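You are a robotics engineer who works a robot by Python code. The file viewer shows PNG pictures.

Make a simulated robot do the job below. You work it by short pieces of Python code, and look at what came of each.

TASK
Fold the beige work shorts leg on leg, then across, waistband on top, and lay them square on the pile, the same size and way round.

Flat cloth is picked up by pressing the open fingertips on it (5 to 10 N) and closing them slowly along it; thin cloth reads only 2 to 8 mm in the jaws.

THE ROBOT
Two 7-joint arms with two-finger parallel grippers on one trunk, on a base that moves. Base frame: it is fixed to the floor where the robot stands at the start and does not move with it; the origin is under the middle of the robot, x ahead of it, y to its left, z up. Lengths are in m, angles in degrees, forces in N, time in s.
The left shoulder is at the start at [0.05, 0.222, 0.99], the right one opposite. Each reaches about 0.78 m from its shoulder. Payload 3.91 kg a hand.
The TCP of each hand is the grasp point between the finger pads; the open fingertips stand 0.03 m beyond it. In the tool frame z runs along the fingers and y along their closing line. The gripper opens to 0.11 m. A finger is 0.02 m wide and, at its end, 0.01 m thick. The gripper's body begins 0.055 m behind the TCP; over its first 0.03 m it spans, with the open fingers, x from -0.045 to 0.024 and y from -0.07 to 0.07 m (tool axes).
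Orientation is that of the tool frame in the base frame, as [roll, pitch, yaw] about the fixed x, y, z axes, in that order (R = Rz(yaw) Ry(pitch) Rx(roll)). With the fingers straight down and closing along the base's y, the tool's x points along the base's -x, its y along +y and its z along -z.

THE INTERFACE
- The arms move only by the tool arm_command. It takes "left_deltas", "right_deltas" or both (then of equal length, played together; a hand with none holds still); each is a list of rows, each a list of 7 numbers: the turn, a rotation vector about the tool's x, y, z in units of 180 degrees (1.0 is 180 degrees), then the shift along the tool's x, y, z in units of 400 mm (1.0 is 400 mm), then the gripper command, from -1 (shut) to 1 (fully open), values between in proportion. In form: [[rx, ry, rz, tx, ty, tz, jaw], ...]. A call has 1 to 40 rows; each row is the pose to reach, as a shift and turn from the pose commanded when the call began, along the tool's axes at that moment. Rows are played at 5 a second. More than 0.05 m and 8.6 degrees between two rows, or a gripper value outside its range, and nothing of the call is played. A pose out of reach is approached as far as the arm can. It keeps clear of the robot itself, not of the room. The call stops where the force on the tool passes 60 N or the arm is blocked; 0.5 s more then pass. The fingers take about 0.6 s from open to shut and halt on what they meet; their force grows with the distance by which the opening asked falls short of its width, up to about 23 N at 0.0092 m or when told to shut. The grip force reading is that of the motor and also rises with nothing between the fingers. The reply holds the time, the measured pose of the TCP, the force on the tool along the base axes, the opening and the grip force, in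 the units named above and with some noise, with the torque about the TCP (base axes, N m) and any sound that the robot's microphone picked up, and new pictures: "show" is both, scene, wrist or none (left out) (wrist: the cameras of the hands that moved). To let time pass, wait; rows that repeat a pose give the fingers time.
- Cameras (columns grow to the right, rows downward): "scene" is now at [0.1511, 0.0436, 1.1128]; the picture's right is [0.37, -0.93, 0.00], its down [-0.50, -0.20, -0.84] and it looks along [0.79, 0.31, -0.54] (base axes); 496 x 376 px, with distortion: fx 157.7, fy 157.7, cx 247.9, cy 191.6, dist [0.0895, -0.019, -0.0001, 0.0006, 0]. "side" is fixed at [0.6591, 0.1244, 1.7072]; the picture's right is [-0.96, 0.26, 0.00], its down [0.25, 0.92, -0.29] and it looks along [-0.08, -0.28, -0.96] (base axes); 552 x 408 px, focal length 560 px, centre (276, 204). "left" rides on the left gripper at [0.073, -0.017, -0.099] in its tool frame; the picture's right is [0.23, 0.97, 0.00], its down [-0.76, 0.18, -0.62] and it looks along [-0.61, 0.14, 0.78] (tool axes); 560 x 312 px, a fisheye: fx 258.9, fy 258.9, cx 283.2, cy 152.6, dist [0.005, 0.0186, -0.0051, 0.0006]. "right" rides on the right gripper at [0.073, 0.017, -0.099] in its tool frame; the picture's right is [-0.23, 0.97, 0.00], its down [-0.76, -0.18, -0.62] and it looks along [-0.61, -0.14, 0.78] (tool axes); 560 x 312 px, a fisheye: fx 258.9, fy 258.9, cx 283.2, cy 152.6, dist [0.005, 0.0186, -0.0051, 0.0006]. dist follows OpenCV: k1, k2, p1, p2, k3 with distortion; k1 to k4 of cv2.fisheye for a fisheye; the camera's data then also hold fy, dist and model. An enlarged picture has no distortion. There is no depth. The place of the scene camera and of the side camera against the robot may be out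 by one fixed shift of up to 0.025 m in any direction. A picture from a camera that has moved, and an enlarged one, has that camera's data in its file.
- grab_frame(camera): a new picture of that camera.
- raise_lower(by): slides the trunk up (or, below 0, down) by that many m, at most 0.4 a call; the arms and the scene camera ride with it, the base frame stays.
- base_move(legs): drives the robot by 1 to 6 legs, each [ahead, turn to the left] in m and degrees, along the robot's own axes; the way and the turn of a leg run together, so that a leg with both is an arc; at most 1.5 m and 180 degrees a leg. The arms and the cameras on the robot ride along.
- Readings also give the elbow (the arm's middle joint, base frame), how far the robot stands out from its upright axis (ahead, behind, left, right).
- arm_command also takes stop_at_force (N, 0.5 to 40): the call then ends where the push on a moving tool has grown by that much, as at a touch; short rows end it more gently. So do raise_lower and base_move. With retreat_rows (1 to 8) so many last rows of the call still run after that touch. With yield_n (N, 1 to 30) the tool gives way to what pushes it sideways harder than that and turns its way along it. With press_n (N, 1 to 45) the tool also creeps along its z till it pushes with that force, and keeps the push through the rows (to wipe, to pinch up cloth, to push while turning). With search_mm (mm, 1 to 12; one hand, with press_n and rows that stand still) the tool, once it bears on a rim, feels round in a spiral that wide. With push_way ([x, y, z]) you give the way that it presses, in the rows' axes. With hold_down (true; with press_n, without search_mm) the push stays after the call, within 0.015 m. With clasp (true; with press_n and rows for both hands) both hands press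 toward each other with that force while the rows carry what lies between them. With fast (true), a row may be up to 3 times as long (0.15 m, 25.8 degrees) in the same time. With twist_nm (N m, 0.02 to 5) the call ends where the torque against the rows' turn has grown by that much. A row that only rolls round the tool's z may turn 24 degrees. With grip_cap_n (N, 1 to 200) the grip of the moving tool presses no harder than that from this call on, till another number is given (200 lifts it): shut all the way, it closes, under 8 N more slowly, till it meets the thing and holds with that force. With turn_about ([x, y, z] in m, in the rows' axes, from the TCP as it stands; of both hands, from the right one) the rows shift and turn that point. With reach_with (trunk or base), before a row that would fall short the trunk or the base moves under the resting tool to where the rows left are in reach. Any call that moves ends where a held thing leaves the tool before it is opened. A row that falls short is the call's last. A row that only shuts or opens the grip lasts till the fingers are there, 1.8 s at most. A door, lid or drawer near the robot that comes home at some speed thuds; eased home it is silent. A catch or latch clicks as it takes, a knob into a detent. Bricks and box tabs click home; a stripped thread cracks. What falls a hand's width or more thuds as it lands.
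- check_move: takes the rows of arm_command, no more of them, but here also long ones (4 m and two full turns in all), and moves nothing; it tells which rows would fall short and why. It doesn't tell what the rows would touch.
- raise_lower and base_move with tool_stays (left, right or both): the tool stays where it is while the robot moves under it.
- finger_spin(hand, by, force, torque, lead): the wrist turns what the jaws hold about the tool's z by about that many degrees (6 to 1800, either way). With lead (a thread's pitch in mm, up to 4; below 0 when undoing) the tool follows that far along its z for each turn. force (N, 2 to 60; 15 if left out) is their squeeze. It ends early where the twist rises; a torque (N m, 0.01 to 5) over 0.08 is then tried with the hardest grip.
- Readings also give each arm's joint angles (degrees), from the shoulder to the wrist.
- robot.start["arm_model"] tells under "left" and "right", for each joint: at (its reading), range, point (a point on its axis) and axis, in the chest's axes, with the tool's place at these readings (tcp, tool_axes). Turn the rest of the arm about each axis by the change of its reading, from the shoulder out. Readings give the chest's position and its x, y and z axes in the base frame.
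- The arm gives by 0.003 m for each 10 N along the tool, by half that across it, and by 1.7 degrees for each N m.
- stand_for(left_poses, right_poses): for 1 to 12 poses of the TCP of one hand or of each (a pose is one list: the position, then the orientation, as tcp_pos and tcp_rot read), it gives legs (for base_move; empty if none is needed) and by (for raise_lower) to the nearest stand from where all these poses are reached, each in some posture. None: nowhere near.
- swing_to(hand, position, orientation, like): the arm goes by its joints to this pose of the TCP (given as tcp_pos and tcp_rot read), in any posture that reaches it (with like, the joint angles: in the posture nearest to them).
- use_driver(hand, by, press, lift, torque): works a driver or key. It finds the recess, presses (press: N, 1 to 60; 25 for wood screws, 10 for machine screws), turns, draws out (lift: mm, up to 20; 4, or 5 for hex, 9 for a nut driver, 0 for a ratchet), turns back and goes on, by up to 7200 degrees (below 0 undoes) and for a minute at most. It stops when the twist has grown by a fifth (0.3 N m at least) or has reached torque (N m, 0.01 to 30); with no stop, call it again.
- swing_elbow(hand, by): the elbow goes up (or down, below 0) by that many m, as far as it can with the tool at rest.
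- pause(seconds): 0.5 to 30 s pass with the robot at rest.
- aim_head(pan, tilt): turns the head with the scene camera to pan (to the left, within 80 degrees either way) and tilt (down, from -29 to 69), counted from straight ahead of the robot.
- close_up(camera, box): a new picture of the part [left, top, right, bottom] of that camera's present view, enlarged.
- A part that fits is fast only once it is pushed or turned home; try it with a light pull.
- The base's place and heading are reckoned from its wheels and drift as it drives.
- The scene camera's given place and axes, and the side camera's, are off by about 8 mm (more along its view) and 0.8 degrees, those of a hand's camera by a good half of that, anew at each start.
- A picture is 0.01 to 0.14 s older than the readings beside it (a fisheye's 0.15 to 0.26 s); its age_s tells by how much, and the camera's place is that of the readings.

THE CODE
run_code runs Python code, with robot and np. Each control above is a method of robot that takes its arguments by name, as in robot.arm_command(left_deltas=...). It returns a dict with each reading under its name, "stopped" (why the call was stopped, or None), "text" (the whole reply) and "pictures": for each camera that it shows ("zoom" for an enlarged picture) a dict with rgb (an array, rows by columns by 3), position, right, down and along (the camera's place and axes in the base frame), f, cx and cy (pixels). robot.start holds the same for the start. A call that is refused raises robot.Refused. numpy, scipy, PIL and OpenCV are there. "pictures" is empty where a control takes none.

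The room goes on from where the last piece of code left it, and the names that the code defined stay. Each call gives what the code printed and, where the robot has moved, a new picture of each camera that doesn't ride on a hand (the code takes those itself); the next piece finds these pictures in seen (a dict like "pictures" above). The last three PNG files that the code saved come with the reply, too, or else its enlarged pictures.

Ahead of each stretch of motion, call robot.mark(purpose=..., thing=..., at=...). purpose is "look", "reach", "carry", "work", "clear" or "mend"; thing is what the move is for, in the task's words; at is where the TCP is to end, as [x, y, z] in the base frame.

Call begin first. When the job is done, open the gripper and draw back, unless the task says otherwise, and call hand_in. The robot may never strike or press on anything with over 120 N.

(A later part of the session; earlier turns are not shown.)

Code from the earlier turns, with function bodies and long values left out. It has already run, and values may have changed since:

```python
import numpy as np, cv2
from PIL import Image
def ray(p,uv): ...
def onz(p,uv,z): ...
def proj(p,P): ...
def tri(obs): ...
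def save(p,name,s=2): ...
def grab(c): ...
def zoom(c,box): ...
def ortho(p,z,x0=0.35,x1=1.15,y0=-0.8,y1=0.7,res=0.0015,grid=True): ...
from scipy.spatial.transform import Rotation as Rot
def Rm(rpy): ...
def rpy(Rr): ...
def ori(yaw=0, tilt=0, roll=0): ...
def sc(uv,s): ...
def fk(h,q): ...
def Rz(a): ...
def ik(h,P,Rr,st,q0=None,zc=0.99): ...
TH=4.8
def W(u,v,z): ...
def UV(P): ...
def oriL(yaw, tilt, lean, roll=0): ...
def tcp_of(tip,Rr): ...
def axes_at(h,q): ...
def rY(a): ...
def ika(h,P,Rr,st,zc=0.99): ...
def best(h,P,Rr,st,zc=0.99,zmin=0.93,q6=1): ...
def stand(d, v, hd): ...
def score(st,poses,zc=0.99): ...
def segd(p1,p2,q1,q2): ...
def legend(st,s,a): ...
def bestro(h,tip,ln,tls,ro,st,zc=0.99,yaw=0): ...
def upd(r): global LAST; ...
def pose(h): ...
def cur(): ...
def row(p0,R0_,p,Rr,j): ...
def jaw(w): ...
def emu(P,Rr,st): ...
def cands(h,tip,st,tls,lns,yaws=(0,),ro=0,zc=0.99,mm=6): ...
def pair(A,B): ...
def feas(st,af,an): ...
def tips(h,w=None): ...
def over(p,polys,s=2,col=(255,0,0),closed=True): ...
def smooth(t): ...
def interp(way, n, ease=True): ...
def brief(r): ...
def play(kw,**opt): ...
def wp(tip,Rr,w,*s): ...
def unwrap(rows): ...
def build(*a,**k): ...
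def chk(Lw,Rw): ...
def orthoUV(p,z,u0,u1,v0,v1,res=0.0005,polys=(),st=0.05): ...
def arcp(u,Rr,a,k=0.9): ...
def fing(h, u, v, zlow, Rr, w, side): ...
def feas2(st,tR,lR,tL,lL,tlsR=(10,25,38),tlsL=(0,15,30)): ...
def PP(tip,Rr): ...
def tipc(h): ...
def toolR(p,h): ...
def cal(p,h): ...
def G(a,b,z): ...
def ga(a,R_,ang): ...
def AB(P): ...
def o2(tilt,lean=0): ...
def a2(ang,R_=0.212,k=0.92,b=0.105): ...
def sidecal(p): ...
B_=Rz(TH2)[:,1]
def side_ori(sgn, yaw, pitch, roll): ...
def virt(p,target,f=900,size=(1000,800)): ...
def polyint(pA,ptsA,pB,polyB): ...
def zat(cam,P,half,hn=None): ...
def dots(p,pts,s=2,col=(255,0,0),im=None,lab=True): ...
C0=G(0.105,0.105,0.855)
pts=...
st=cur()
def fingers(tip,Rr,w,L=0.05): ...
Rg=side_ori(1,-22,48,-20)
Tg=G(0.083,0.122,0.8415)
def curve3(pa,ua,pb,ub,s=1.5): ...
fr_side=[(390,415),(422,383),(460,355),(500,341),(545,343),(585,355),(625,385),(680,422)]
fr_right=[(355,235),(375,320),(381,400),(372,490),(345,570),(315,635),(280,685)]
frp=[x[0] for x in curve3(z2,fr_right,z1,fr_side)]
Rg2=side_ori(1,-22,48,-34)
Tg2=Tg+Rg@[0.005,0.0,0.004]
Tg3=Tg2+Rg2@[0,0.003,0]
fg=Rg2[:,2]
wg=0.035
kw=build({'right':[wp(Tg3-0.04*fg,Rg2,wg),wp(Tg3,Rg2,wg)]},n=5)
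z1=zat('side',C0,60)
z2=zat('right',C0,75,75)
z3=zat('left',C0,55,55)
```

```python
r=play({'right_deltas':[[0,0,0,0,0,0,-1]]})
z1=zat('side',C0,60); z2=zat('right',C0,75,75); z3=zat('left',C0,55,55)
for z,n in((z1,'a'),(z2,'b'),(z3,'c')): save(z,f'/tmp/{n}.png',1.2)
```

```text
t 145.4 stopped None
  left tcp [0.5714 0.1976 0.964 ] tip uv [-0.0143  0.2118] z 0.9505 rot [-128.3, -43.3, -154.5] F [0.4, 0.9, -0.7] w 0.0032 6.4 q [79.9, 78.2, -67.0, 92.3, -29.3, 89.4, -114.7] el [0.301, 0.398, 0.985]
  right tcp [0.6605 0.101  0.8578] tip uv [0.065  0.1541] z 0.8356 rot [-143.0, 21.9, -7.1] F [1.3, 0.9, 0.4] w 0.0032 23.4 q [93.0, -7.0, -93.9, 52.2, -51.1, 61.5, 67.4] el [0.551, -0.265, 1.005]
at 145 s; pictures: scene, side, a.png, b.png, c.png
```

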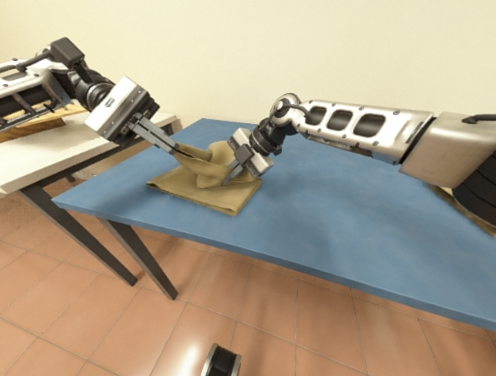

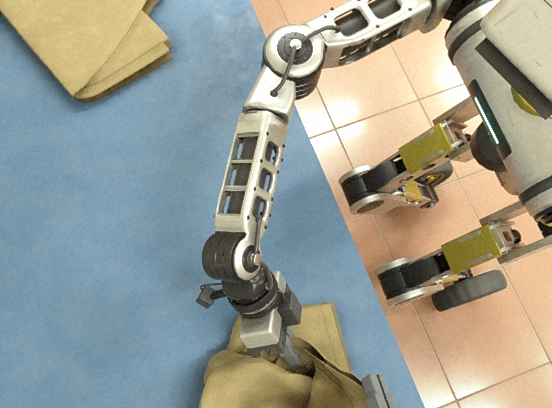

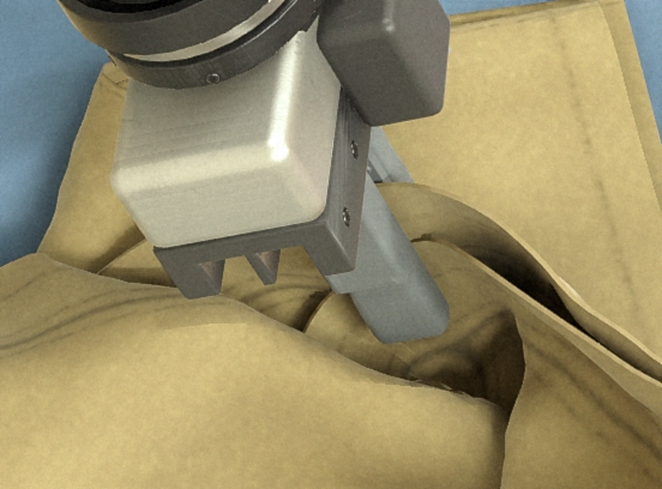

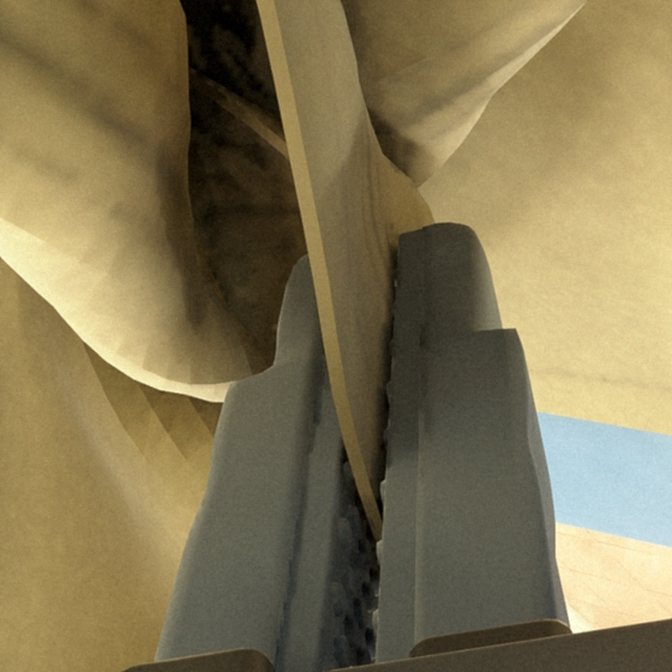

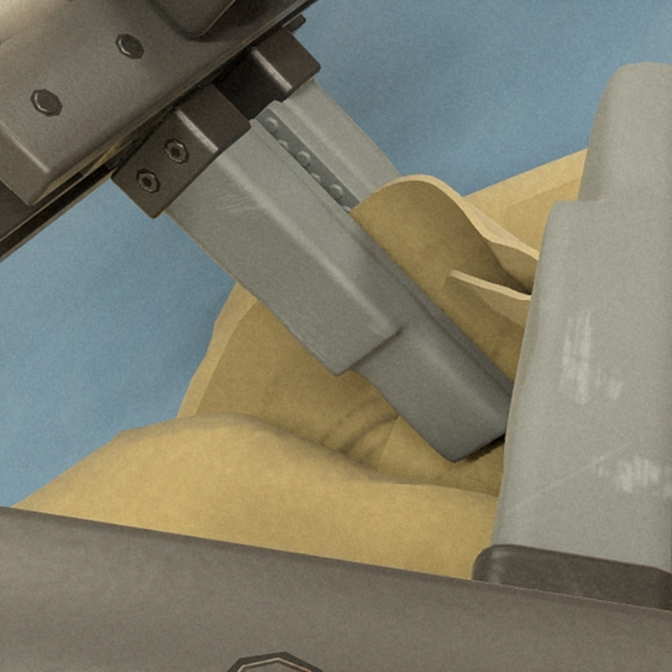

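```python
def topR(tip,Rr): return tip-0.05*Rr[:,2]
Rw=[(G(0.108,0.075,0.895),side_ori(1,-10,46,-15)),(G(0.155,0.04,0.97),side_ori(1,6,44,5)),(G(0.205,0.027,1.03),side_ori(1,20,42,25))]
Lw=[(G(0.04,0.155,0.985),side_ori(-1,8,24,120)),(G(0.112,0.143,1.028),side_ori(-1,18,20,105)),(G(0.192,0.138,1.058),side_ori(-1,26,16,92))]
kw=build({'right':[wp(t,Rr,0,i+1) for i,(t,Rr) in enumerate(Rw)],'left':[wp(t,Rr,0,i+1) for i,(t,Rr) in enumerate(Lw)]},n=13)
def unrow(h,rows):
    p0,r0=pose(h);out=[]
    for x in rows:
        Rr=r0@Rot.from_rotvec(np.array(x[:3])*np.pi).as_matrix();p=p0+r0@(np.array(x[3:6])*0.4);out.append((p+0.03*Rr[:,2],Rr))
    return out
print(np.linalg.norm(topR(*unrow('right',[[0]*7])[0])-unrow('left',[[0]*7])[0][0]))
print([round(float(np.linalg.norm(topR(*a)-b[0])),3) for a,b in zip(unrow('right',kw['right_deltas']),unrow('left',kw['left_deltas']))])
print(robot.check_move(**kw)['text'])
```

```text
0.1479154114725398
[0.148, 0.147, 0.147, 0.147, 0.146, 0.146, 0.146, 0.146, 0.146, 0.145, 0.146, 0.146, 0.146]
every row is in reach
at 145 s; pictures: scene, side
```

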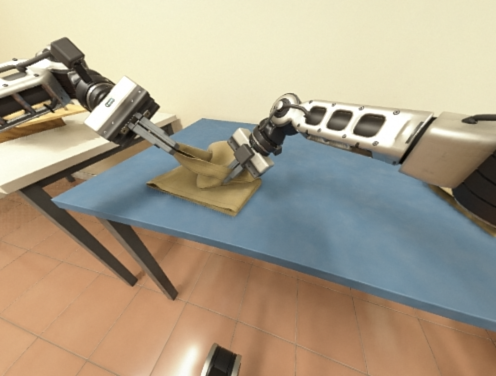

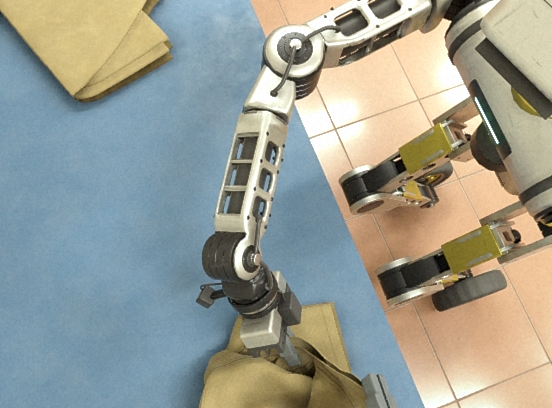

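```python
Lw=[(t-0.006*B_,Rr) for t,Rr in Lw]
kw=build({'right':[wp(t,Rr,0,i+1) for i,(t,Rr) in enumerate(Rw)],'left':[wp(t,Rr,0,i+1) for i,(t,Rr) in enumerate(Lw)]},n=13)
robot.mark(purpose='work',thing='waistband of the beige work shorts (fold across)',at=list(tcp_of(*Rw[-1])))
r=play(kw)
C1=G(0.18,0.12,0.93)
z1=zat('side',C1,110); z2=zat('right',G(0.22,0.1,0.95),150,150); z4=zat('scene',C1,70)
for z,n in((z1,'a'),(z2,'b'),(z4,'c')): save(z,f'/tmp/{n}.png',1.7)
```

```text
t 148.5 stopped None
  left tcp [0.7482 0.1484 1.067 ] tip uv [0.1705 0.1471] z 1.0588 rot [-172.6, -74.0, -74.4] F [-1.7, -0.4, 1.3] w 0.0034 5.4 q [95.7, 55.1, -72.9, 70.0, -34.4, 65.8, -59.1] el [0.409, 0.35, 1.015]
  right tcp [ 0.7589 -0.002   1.0497] tip uv [0.1697 0.0434] z 1.0295 rot [-135.1, -18.1, -5.5] F [-0.1, 3.3, -3.1] w 0.0032 23.2 q [112.7, 10.2, -90.6, 62.1, -62.5, 56.4, 53.3] el [0.537, -0.355, 1.105]
at 149 s; pictures: scene, side, a.png, b.png, c.png
```

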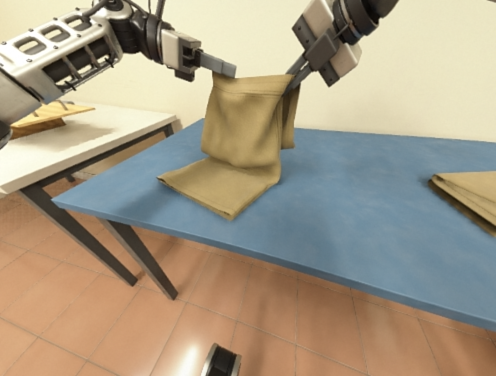

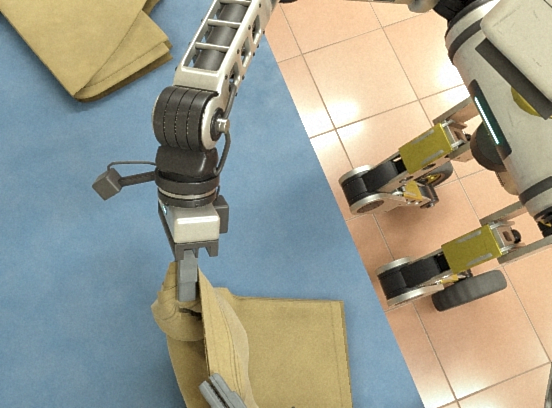

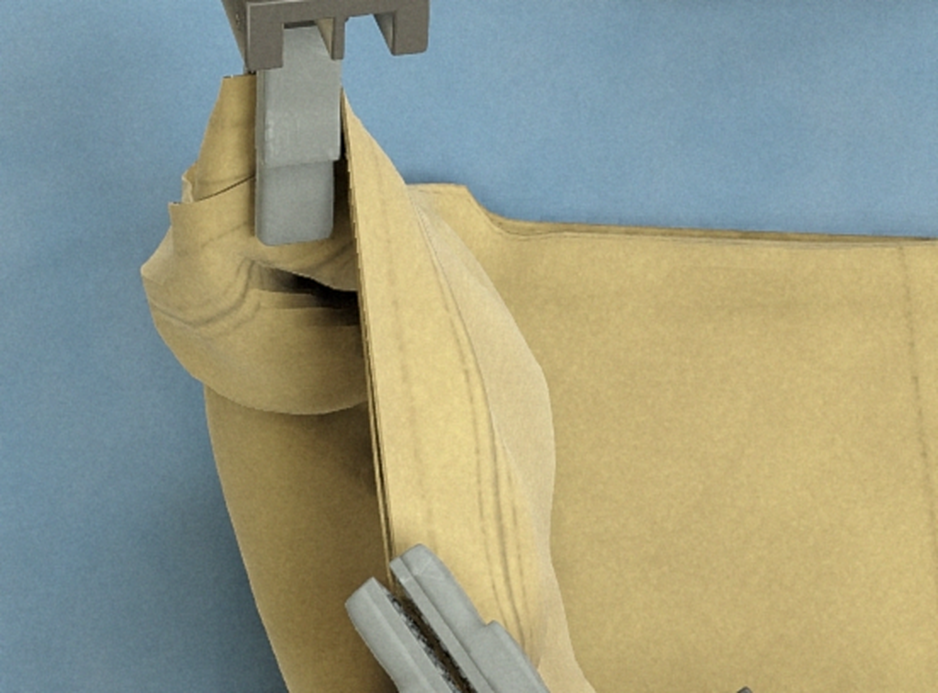

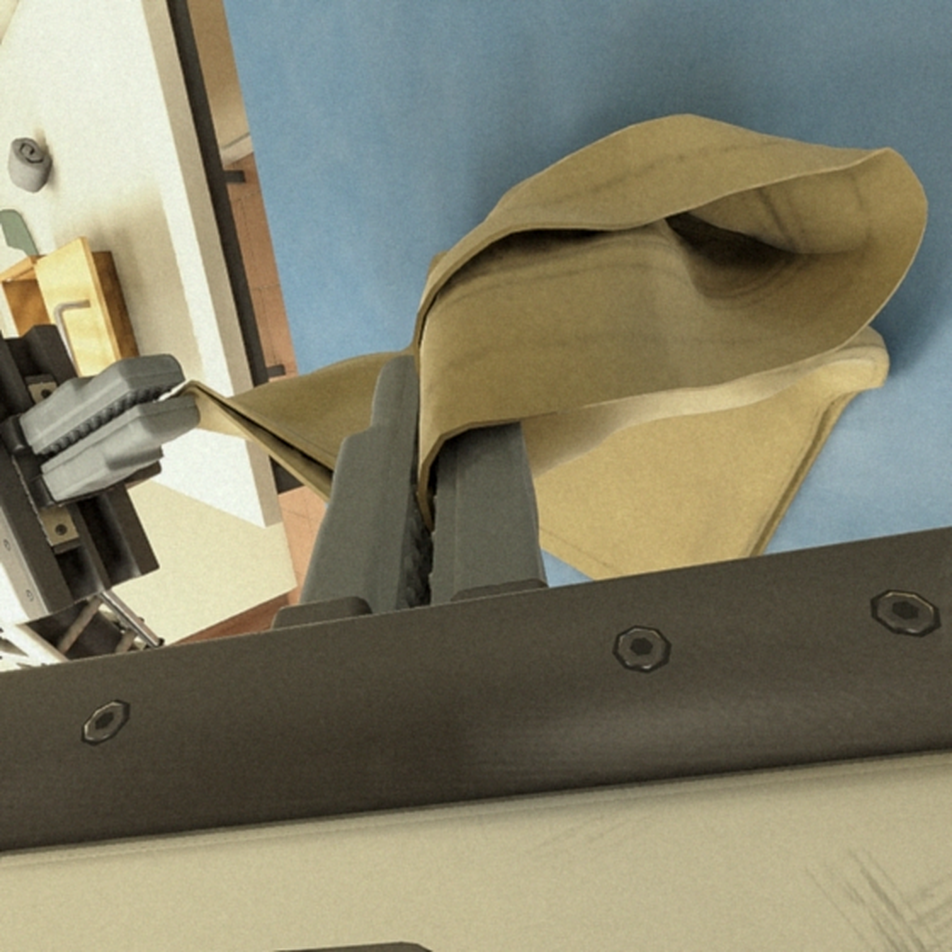

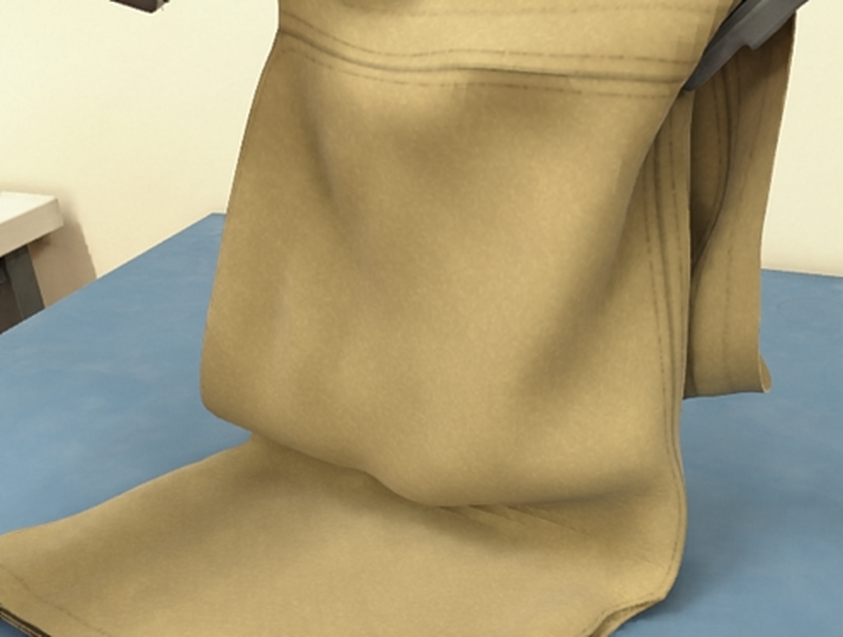

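```python
z4=zat('scene',G(0.14,0.13,0.92),95,85)
save(z4,'/tmp/a.png',2 if z4['rgb'].shape[1]<600 else 1.5)
zs=zat('side',G(0.12,0.1,0.81),130)
Image.fromarray(orthoUV(zs,0.81,-0.12,0.33,-0.05,0.25,res=0.0005)).save('/tmp/b.png')
zl=cal(zoom('left',[60,0,460,312]),'left');save(zl,'/tmp/c.png',1.7)
```

```text
at 150 s; pictures: a.png, b.png, c.png
```

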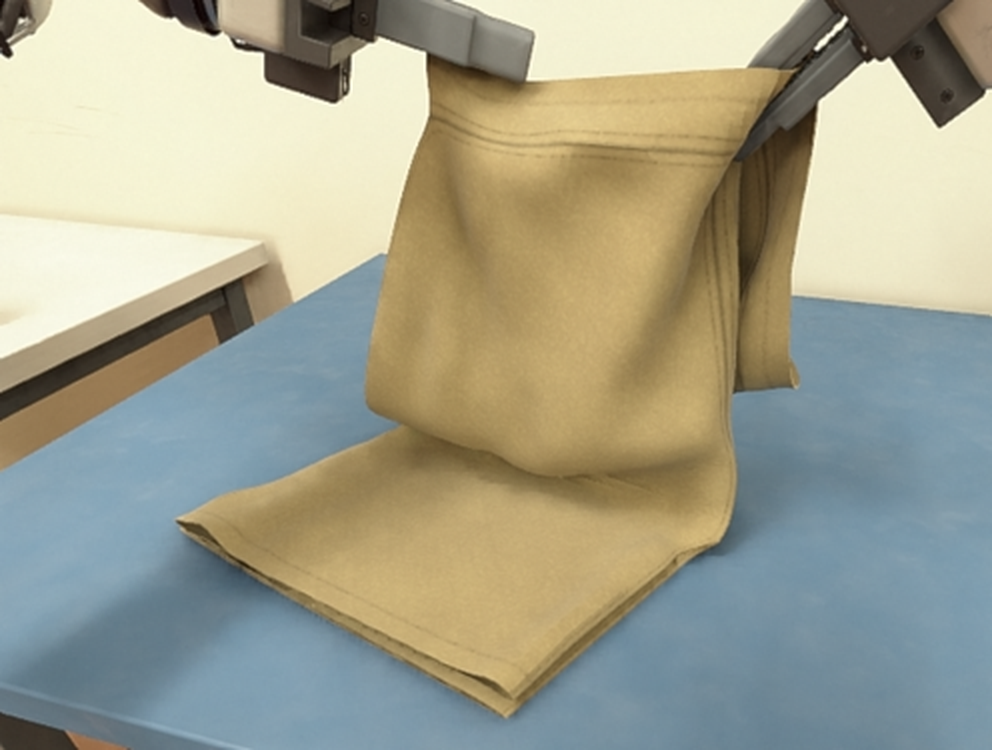

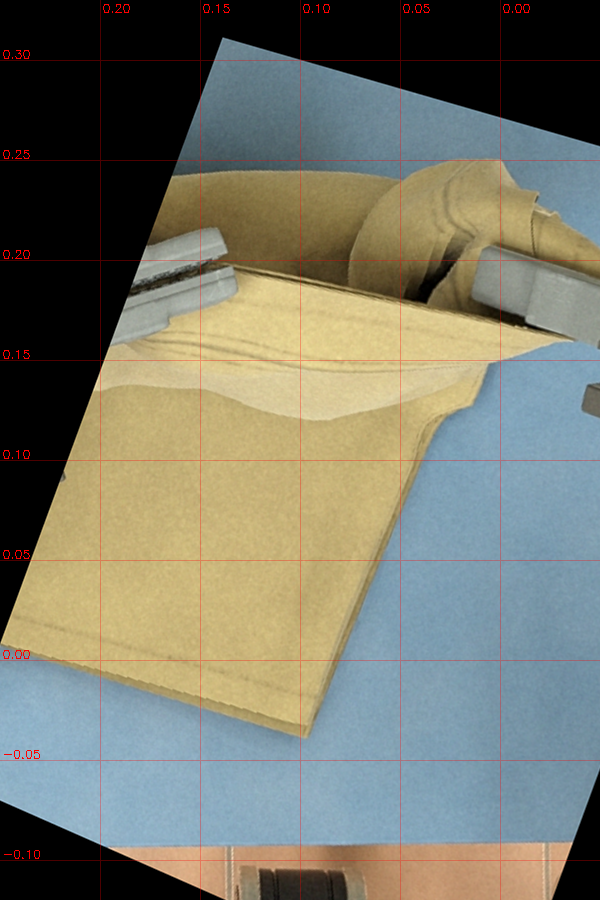

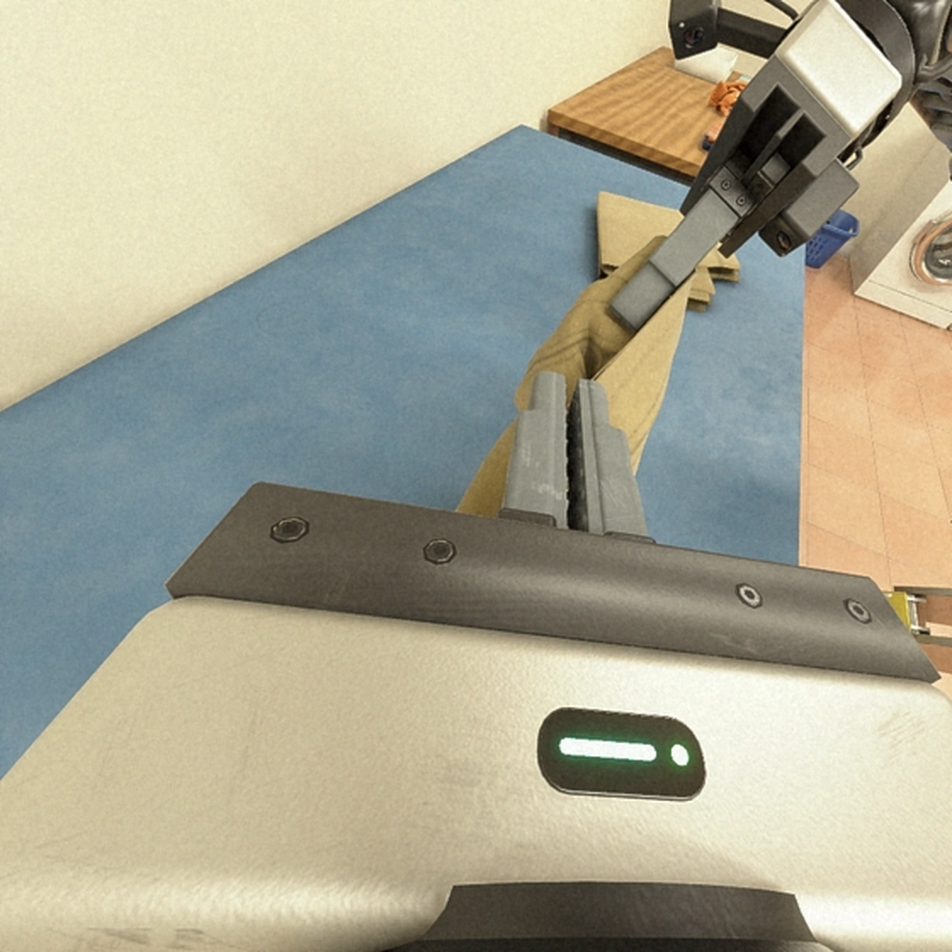

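```python
s=2 if z4['rgb'].shape[1]<600 else 1.5;print(z4['rgb'].shape,s)
def S(uv,s): return (np.array(uv,float)+0.5)/s-0.5
for nm,uv,z in (('hem outer top',(178,520),0.812),('hem inner bottom',(507,717),0.801),('hem inner top',(515,697),0.81),('crotch',(722,543),0.81),('left edge',(400,428),0.812),('left edge2',(220,495),0.815)):
    P=onz(z4,S(uv,s),z)[0];print(nm,UV(P).round(3),AB(P).round(3))
zr=zat('right',G(0.22,0.05,0.92),150,150)
X,e=tri([(z4,S((797,385),s)),(zr,S((890,150),1.7))]);print('outer corner',UV(X).round(3),AB(X).round(3),X[2],e)
zs2=zat('side',C1,110)
X,e=tri([(z4,S((368,402),s)),(zl,S((500,500),1.7))]);print(AB(X),X[2],e)
```

```text
(375, 496, 3) 2
hem outer top [0.052 0.368] [0.046 0.333]
hem inner bottom [-0.037  0.094] [-0.006  0.05 ]
hem inner top [-0.03   0.091] [0.001 0.048]
crotch [0.134 0.007] [ 0.174 -0.013]
left edge [0.214 0.284] [0.217 0.272]
left edge2 [0.083 0.357] [0.078 0.326]
outer corner [ 0.21  -0.044] [ 0.257 -0.054] 0.8908361411088507 [0.0225, 0.0225]
[0.16080654 0.1653546 ] 0.9303204957599349 [0.072, 0.072]
at 150 s; pictures: 363_zoom.png, 365_zoom.png
```

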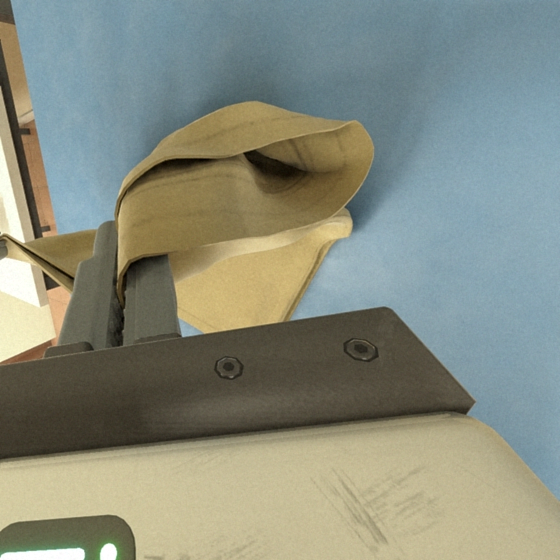

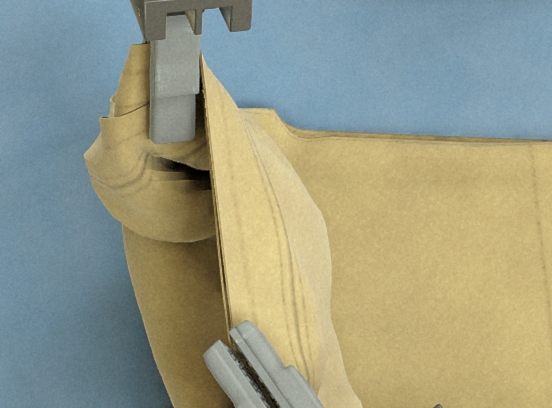

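```python
GA=-16.5; GO=np.array([-0.056,0.061]); TH2=TH+GA
A_=np.array([np.cos(np.radians(TH2)),np.sin(np.radians(TH2)),0]);B_=np.array([-A_[1],A_[0],0])
st=cur();print(AB(np.array([st[0],st[1],0])),st[2]-TH2)
for h in('left','right'):
    t,Rr=unrow(h,[[0]*7])[0];print(h,AB(t),t[2])
def m_(h,P,o,s2):
    Rr=side_ori(1 if h=='right' else -1,*o);b=best(h,tcp_of(G(*P),Rr),Rr,s2);return '%s %d %s'%(o,b[0],None if b[1] is None else b[1].astype(int).tolist())
for leg in [(-0.12,0),(-0.18,0),(-0.15,-15),(-0.2,-25)]:
    s2=legend(st,*leg);print('LEG',leg,AB(np.array([s2[0],s2[1],0])).round(2))
    for o in [(45,40,40),(60,40,40),(70,45,40)]: print('  Rend',m_('right',(-0.03,0.028,0.835),o,s2))
    for o in [(0,30,150),(25,30,150)]: print('  Lend',m_('left',(-0.06,0.157,0.835),o,s2))
    for o in [(45,80,180),(45,65,180),(70,60,180)]: print('  Lpick',m_('left',(0.13,0.0,0.83),o,s2))
```

```text
[-0.30487955 -0.20192116] 15.0
left [0.19272868 0.1469305 ] 1.0587997514888225
right [0.22143208 0.04723072] 1.029501355227125
LEG (-0.12, 0) [-0.42 -0.23]
  Rend (45, 40, 40) 25 [93, 3, -95, 107, -138, 74, 134]
  Rend (60, 40, 40) 17 [89, -5, -92, 101, -141, 90, 142]
  Rend (70, 45, 40) 12 [90, -11, -90, 93, -135, 96, 146]
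  Lend (0, 30, 150) 16 [75, 60, -74, 66, -38, 98, -156]
  Lend (25, 30, 150) 33 [54, 76, -55, 89, -40, 72, -139]
  Lpick (45, 80, 180) 37 [104, 15, -107, 56, -68, 78, -112]
  Lpick (45, 65, 180) 48 [98, 28, -96, 71, -75, 66, -109]
  Lpick (70, 60, 180) 47 [93, 32, -89, 85, -97, 64, -70]
LEG (-0.18, 0) [-0.48 -0.25]
  Rend (45, 40, 40) 26 [93, 3, -96, 96, -136, 65, 126]
  Rend (60, 40, 40) 18 [89, -4, -91, 91, -141, 81, 134]
  Rend (70, 45, 40) 13 [90, -10, -90, 82, -135, 88, 138]
  Lend (0, 30, 150) 7 [81, 44, -80, 38, -40, 107, -163]
  Lend (25, 30, 150) 32 [64, 63, -60, 73, -44, 78, -139]
  Lpick (45, 80, 180) -99 None
  Lpick (45, 65, 180) 28 [82, 11, -53, 43, -108, 86, -124]
  Lpick (70, 60, 180) 45 [93, 23, -89, 64, -92, 63, -83]
LEG (-0.15, -15) [-0.45 -0.22]
  Rend (45, 40, 40) 14 [89, -9, -91, 92, -136, 64, 118]
  Rend (60, 40, 40) 6 [89, -16, -92, 88, -140, 77, 131]
  Rend (70, 45, 40) 0 [90, -23, -90, 79, -135, 84, 134]
  Lend (0, 30, 150) 17 [45, 79, -44, 75, -38, 96, -154]
  Lend (25, 30, 150) 26 [117, 99, -121, 96, -35, 69, -142]
  Lpick (45, 80, 180) 36 [105, 35, -105, 67, -74, 79, -105]
  Lpick (45, 65, 180) 47 [101, 47, -100, 80, -77, 65, -104]
  Lpick (70, 60, 180) 39 [81, 49, -72, 93, -107, 74, -67]
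LEG (-0.2, -25) [-0.5  -0.21]
  Rend (45, 40, 40) 4 [89, -18, -91, 75, -128, 52, 102]
  Rend (60, 40, 40) -1 [89, -25, -92, 72, -136, 65, 119]
  Rend (70, 45, 40) -8 [90, -32, -90, 63, -132, 72, 121]
  Lend (0, 30, 150) 17 [3, 82, -2, 71, -38, 97, -155]
  Lend (25, 30, 150) 29 [118, 108, -117, 93, -40, 71, -138]
  Lpick (45, 80, 180) 35 [106, 42, -108, 62, -74, 80, -107]
  Lpick (45, 65, 180) 45 [96, 55, -92, 76, -81, 69, -105]
  Lpick (70, 60, 180) 42 [88, 58, -81, 89, -102, 69, -68]
at 150 s; pictures: none, as the robot has not moved
```

```python
Rw=[(G(0.17,0.055,0.975),side_ori(1,33,42,30)),(G(0.125,0.06,0.912),side_ori(1,38,42,35))]
Lw=[(G(0.143,0.162,1.003),side_ori(-1,18,22,110)),(G(0.098,0.17,0.935),side_ori(-1,20,28,130))]
kw=build({'right':[wp(t,Rr,0,i+1) for i,(t,Rr) in enumerate(Rw)],'left':[wp(t,Rr,0,i+1) for i,(t,Rr) in enumerate(Lw)]},n=9)
print(np.linalg.norm(topR(*unrow('right',[[0]*7])[0])-unrow('left',[[0]*7])[0][0]))
print([round(float(np.linalg.norm(topR(*a)-b[0])),3) for a,b in zip(unrow('right',kw['right_deltas']),unrow('left',kw['left_deltas']))])
t=robot.check_move(**kw)['text'];print(t)
assert 'every row' in t
robot.mark(purpose='work',thing='waistband of the beige work shorts (fold across)',at=list(tcp_of(*Rw[-1])))
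r=play(kw)
z4=zat('scene',G(0.12,0.12,0.87),95,72);save(z4,'/tmp/a.png',2)
z1=zat('side',G(0.15,0.1,0.86),130);save(z1,'/tmp/b.png',1.7)
z2=zat('right',G(0.2,0.05,0.85),150,150);save(z2,'/tmp/c.png',1.5)
```

```text
0.13774566280357878
[0.138, 0.138, 0.138, 0.139, 0.139, 0.139, 0.14, 0.14, 0.14]
every row is in reach
t 152.3 stopped None
  left tcp [0.6674 0.1886 0.9495] tip uv [0.0857 0.1949] z 0.9355 rot [-129.5, -42.6, -142.8] F [-0.6, -5.9, 2.8] w 0.0038 7.5 q [82.2, 65.6, -69.4, 78.5, -37.1, 81.6, -111.1] el [0.362, 0.377, 0.978]
  right tcp [0.6602 0.0376 0.9341] tip uv [0.0826 0.0846] z 0.9142 rot [-137.2, -25.1, -24.7] F [1.1, 4.0, -1.7] w 0.0032 22.4 q [129.0, 1.9, -116.7, 98.9, -104.5, 37.5, 132.4] el [0.498, -0.316, 1.171]
at 152 s; pictures: scene, side, a.png, b.png, c.png
```

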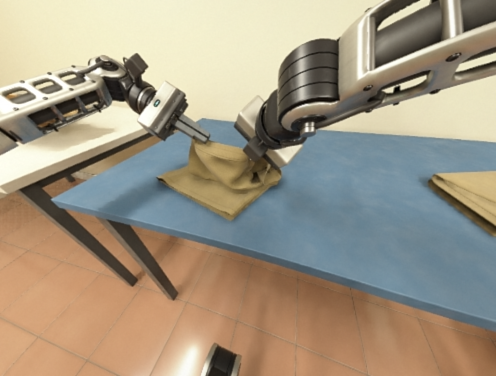

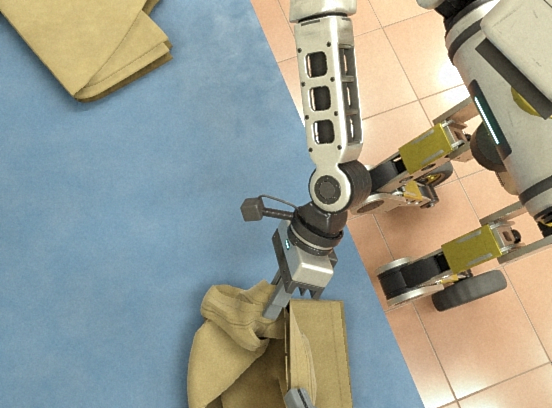

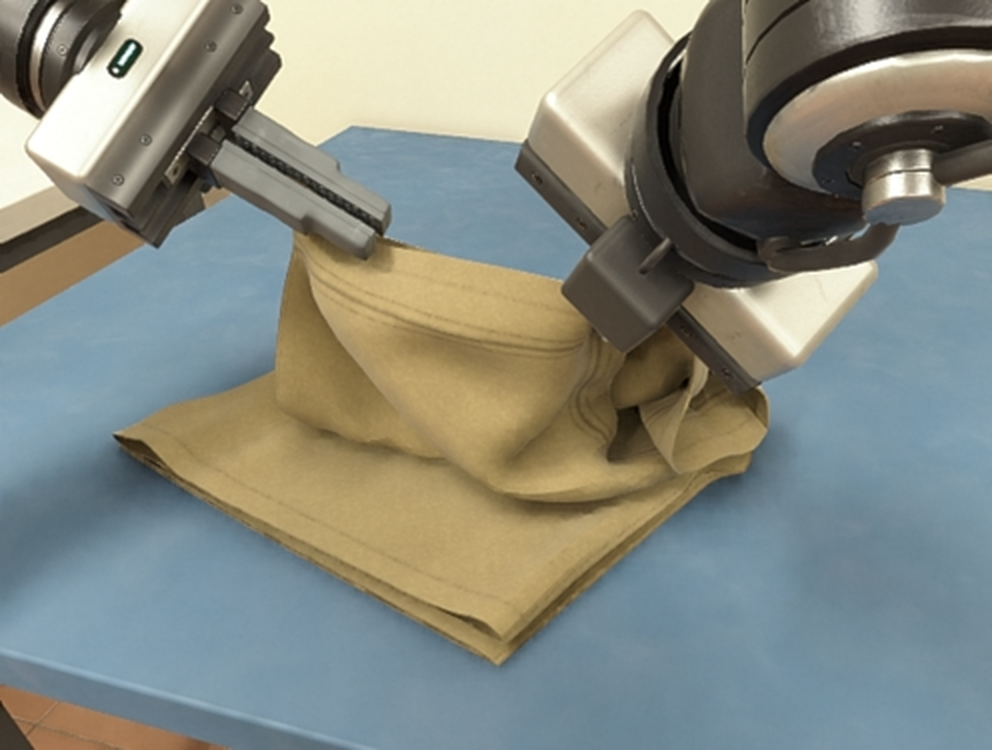

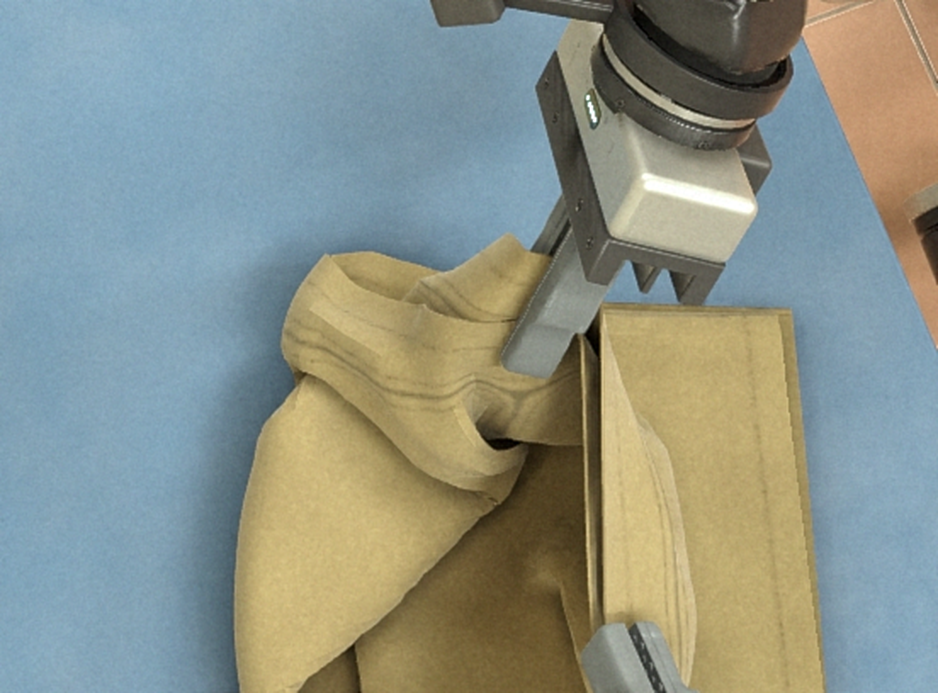

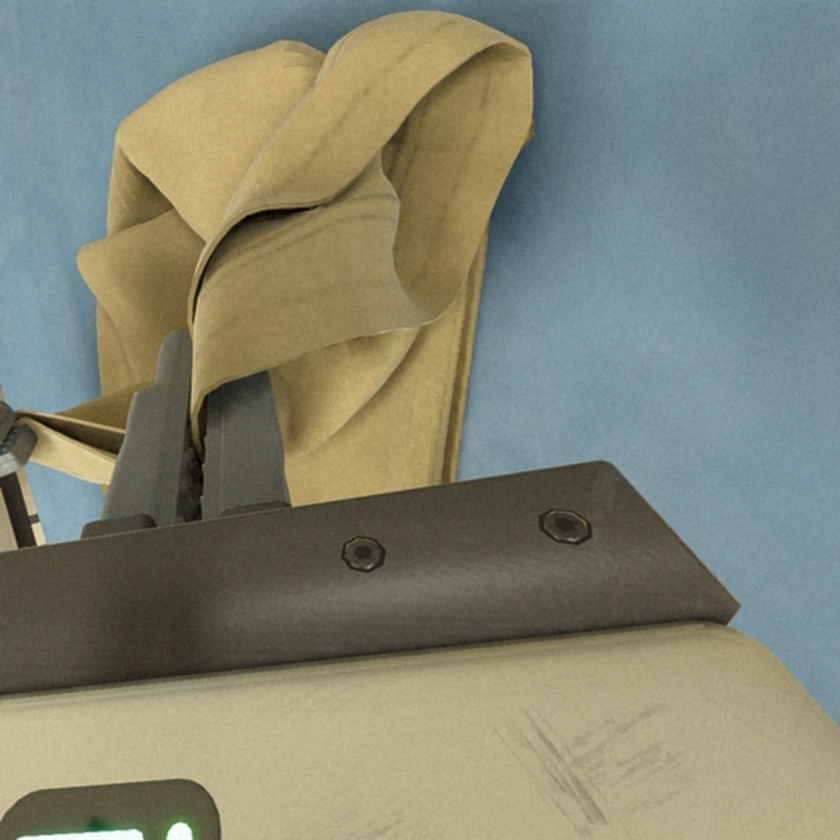

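```python
Rw=[(G(0.122,0.062,0.905),side_ori(1,46,42,40))]
Lw=[(G(0.098,0.165,0.925),side_ori(-1,20,30,136))]
kw=build({'right':[wp(t,Rr,0) for t,Rr in Rw],'left':[wp(t,Rr,0) for t,Rr in Lw]},n=2,ease=False)
print([round(float(np.linalg.norm(topR(*a)-b[0])),3) for a,b in zip(unrow('right',kw['right_deltas']),unrow('left',kw['left_deltas']))])
t=robot.check_move(**kw)['text'];print(t)
assert 'every row' in t
robot.mark(purpose='work',thing='waistband of the beige work shorts (fold across)',at=list(tcp_of(G(0.006,0.031,0.905),Rw[0][1])))
r=play(kw)
r=upd(robot.base_move(legs=[[-0.12,0]]));brief(r);print(cur())
for h in('left','right'):
    t,Rr=unrow(h,[[0]*7])[0];print(h,AB(t),t[2])
z4=zat('scene',G(0.08,0.12,0.85),80,60);save(z4,'/tmp/a.png',2)
z1=zat('side',G(0.1,0.1,0.86),130);z1b=dots(z1,np.vstack(tips('right')+tips('left')),s=1.7,lab=False);Image.fromarray(z1b).save('/tmp/b.png')
z2=zat('right',G(0.15,0.05,0.85),150,150);save(z2,'/tmp/c.png',1.5)
```

```text
[0.133, 0.13]
every row is in reach
t 153.1 stopped None
  left tcp [0.6677 0.1873 0.9401] tip uv [0.0861 0.1941] z 0.9251 rot [-128.9, -37.3, -145.5] F [-1.7, -0.8, 1.9] w 0.0035 6.5 q [81.5, 65.6, -69.3, 79.6, -39.4, 80.9, -116.0] el [0.362, 0.377, 0.977]
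  right tcp [0.6542 0.04   0.9247] tip uv [0.0785 0.0847] z 0.9047 rot [-139.4, -28.7, -28.4] F [0.7, 0.8, -1.4] w 0.0032 22.6 q [130.3, -2.6, -117.2, 99.0, -106.7, 43.6, 138.8] el [0.492, -0.293, 1.175]
t 154.6 stopped None
  left tcp [0.5469 0.1801 0.9402] tip uv [-0.0349  0.197 ] z 0.9252 rot [-128.9, -37.2, -145.5] F [-1.0, -1.8, 1.1] w 0.0035 6.6 q [81.5, 65.7, -69.3, 79.7, -39.4, 80.9, -116.0] el [0.242, 0.371, 0.977]
  right tcp [0.5332 0.0328 0.9245] tip uv [-0.0427  0.0876] z 0.9045 rot [-139.4, -28.7, -28.5] F [1.7, 0.9, -2.1] w 0.0032 23.1 q [130.3, -2.6, -117.2, 99.1, -106.7, 43.6, 138.9] el [0.371, -0.3, 1.175]
(0.0797, -0.1288, 3.1)
left [-0.01839938  0.13641049] 0.9251942591150505
right [0.00520275 0.02930165] 0.9045202425667844
at 155 s; pictures: scene, side, a.png, b.png, c.png
```

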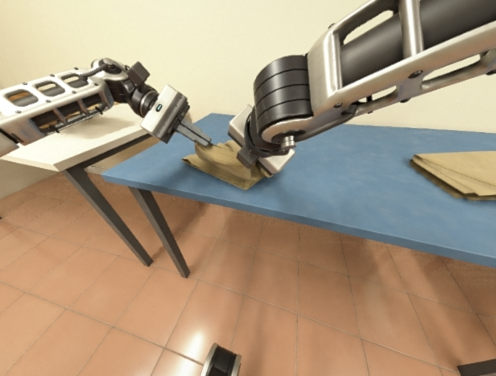

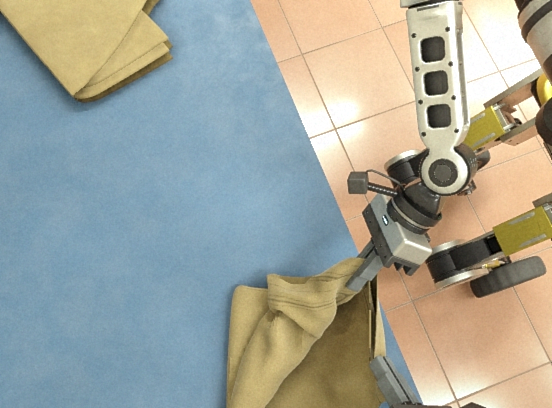

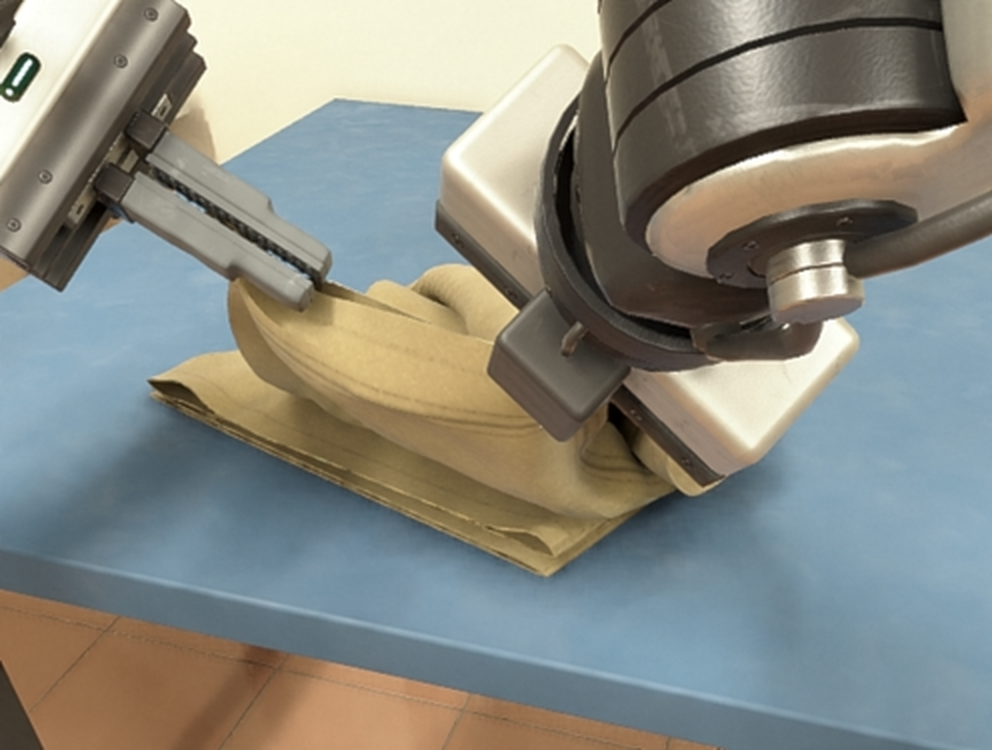

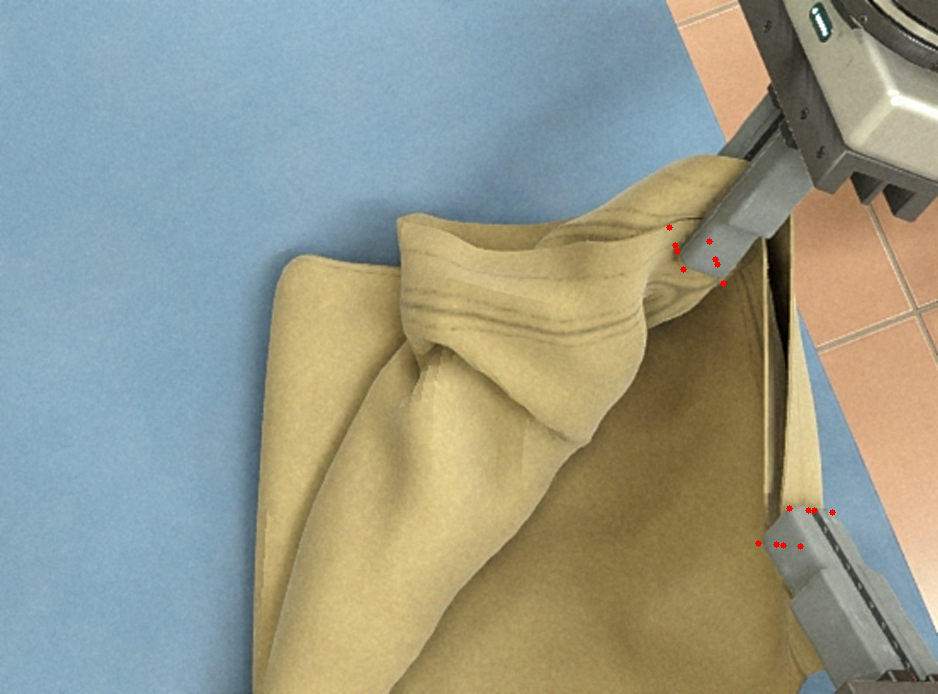

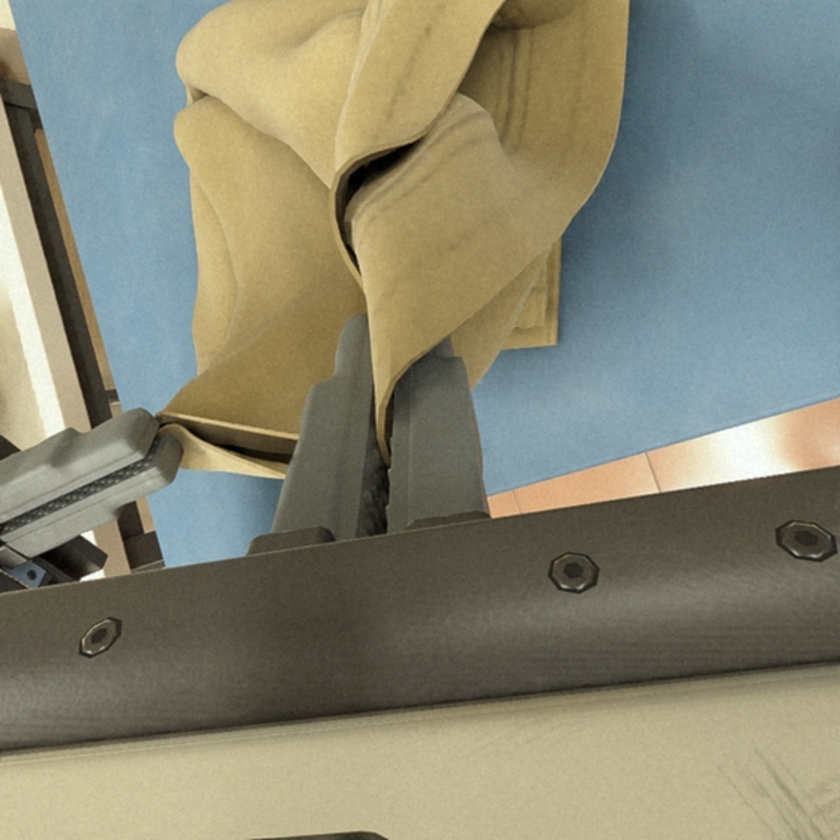

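```python
def orthoG(p,z,a0,a1,b0,b1,res=0.0005,st=0.05,polys=()):
    As=np.arange(a1,a0,-res);Bs=np.arange(b1,b0,-res);Aa,Bb=np.meshgrid(As,Bs,indexing='ij')
    P=G(0,0,z)+Aa.reshape(-1,1)*A_+Bb.reshape(-1,1)*B_
    uv=proj(p,P).astype(np.float32)
    im=cv2.remap(p['rgb'],uv[:,0].reshape(Aa.shape),uv[:,1].reshape(Aa.shape),cv2.INTER_CUBIC);ov=im.copy()
    for x in np.arange(np.ceil(a0/st)*st,a1,st):
        r_=int(round((a1-x)/res));cv2.line(ov,(0,r_),(im.shape[1],r_),(255,0,0),1)
        for i in (im,ov):cv2.putText(i,'%.2f'%x,(2,r_-2),0,0.4,(255,0,0),1)
    for y in np.arange(np.ceil(b0/st)*st,b1,st):
        c_=int(round((b1-y)/res));cv2.line(ov,(c_,0),(c_,im.shape[0]),(255,0,0),1)
        for i in (im,ov):cv2.putText(i,'%.2f'%y,(c_+2,12),0,0.4,(255,0,0),1)
    im=cv2.addWeighted(im,0.7,ov,0.3,0)
    for P in polys:
        q=AB(P);px=np.stack([(b1-q[:,1])/res,(a1-q[:,0])/res],1);cv2.polylines(im,[np.round(px*8).astype(np.int32)],True,(0,255,0),1,cv2.LINE_AA,3)
    return im
Image.fromarray(orthoG(z1,0.815,-0.1,0.28,-0.08,0.36)).save('/tmp/a.png')
Image.fromarray(orthoG(z4,0.808,-0.1,0.28,-0.08,0.36)).save('/tmp/b.png')
z5=zat('scene',G(0.02,0.18,0.81),50);save(z5,'/tmp/c.png',2)
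```

```text
at 155 s; pictures: a.png, b.png, c.png
```

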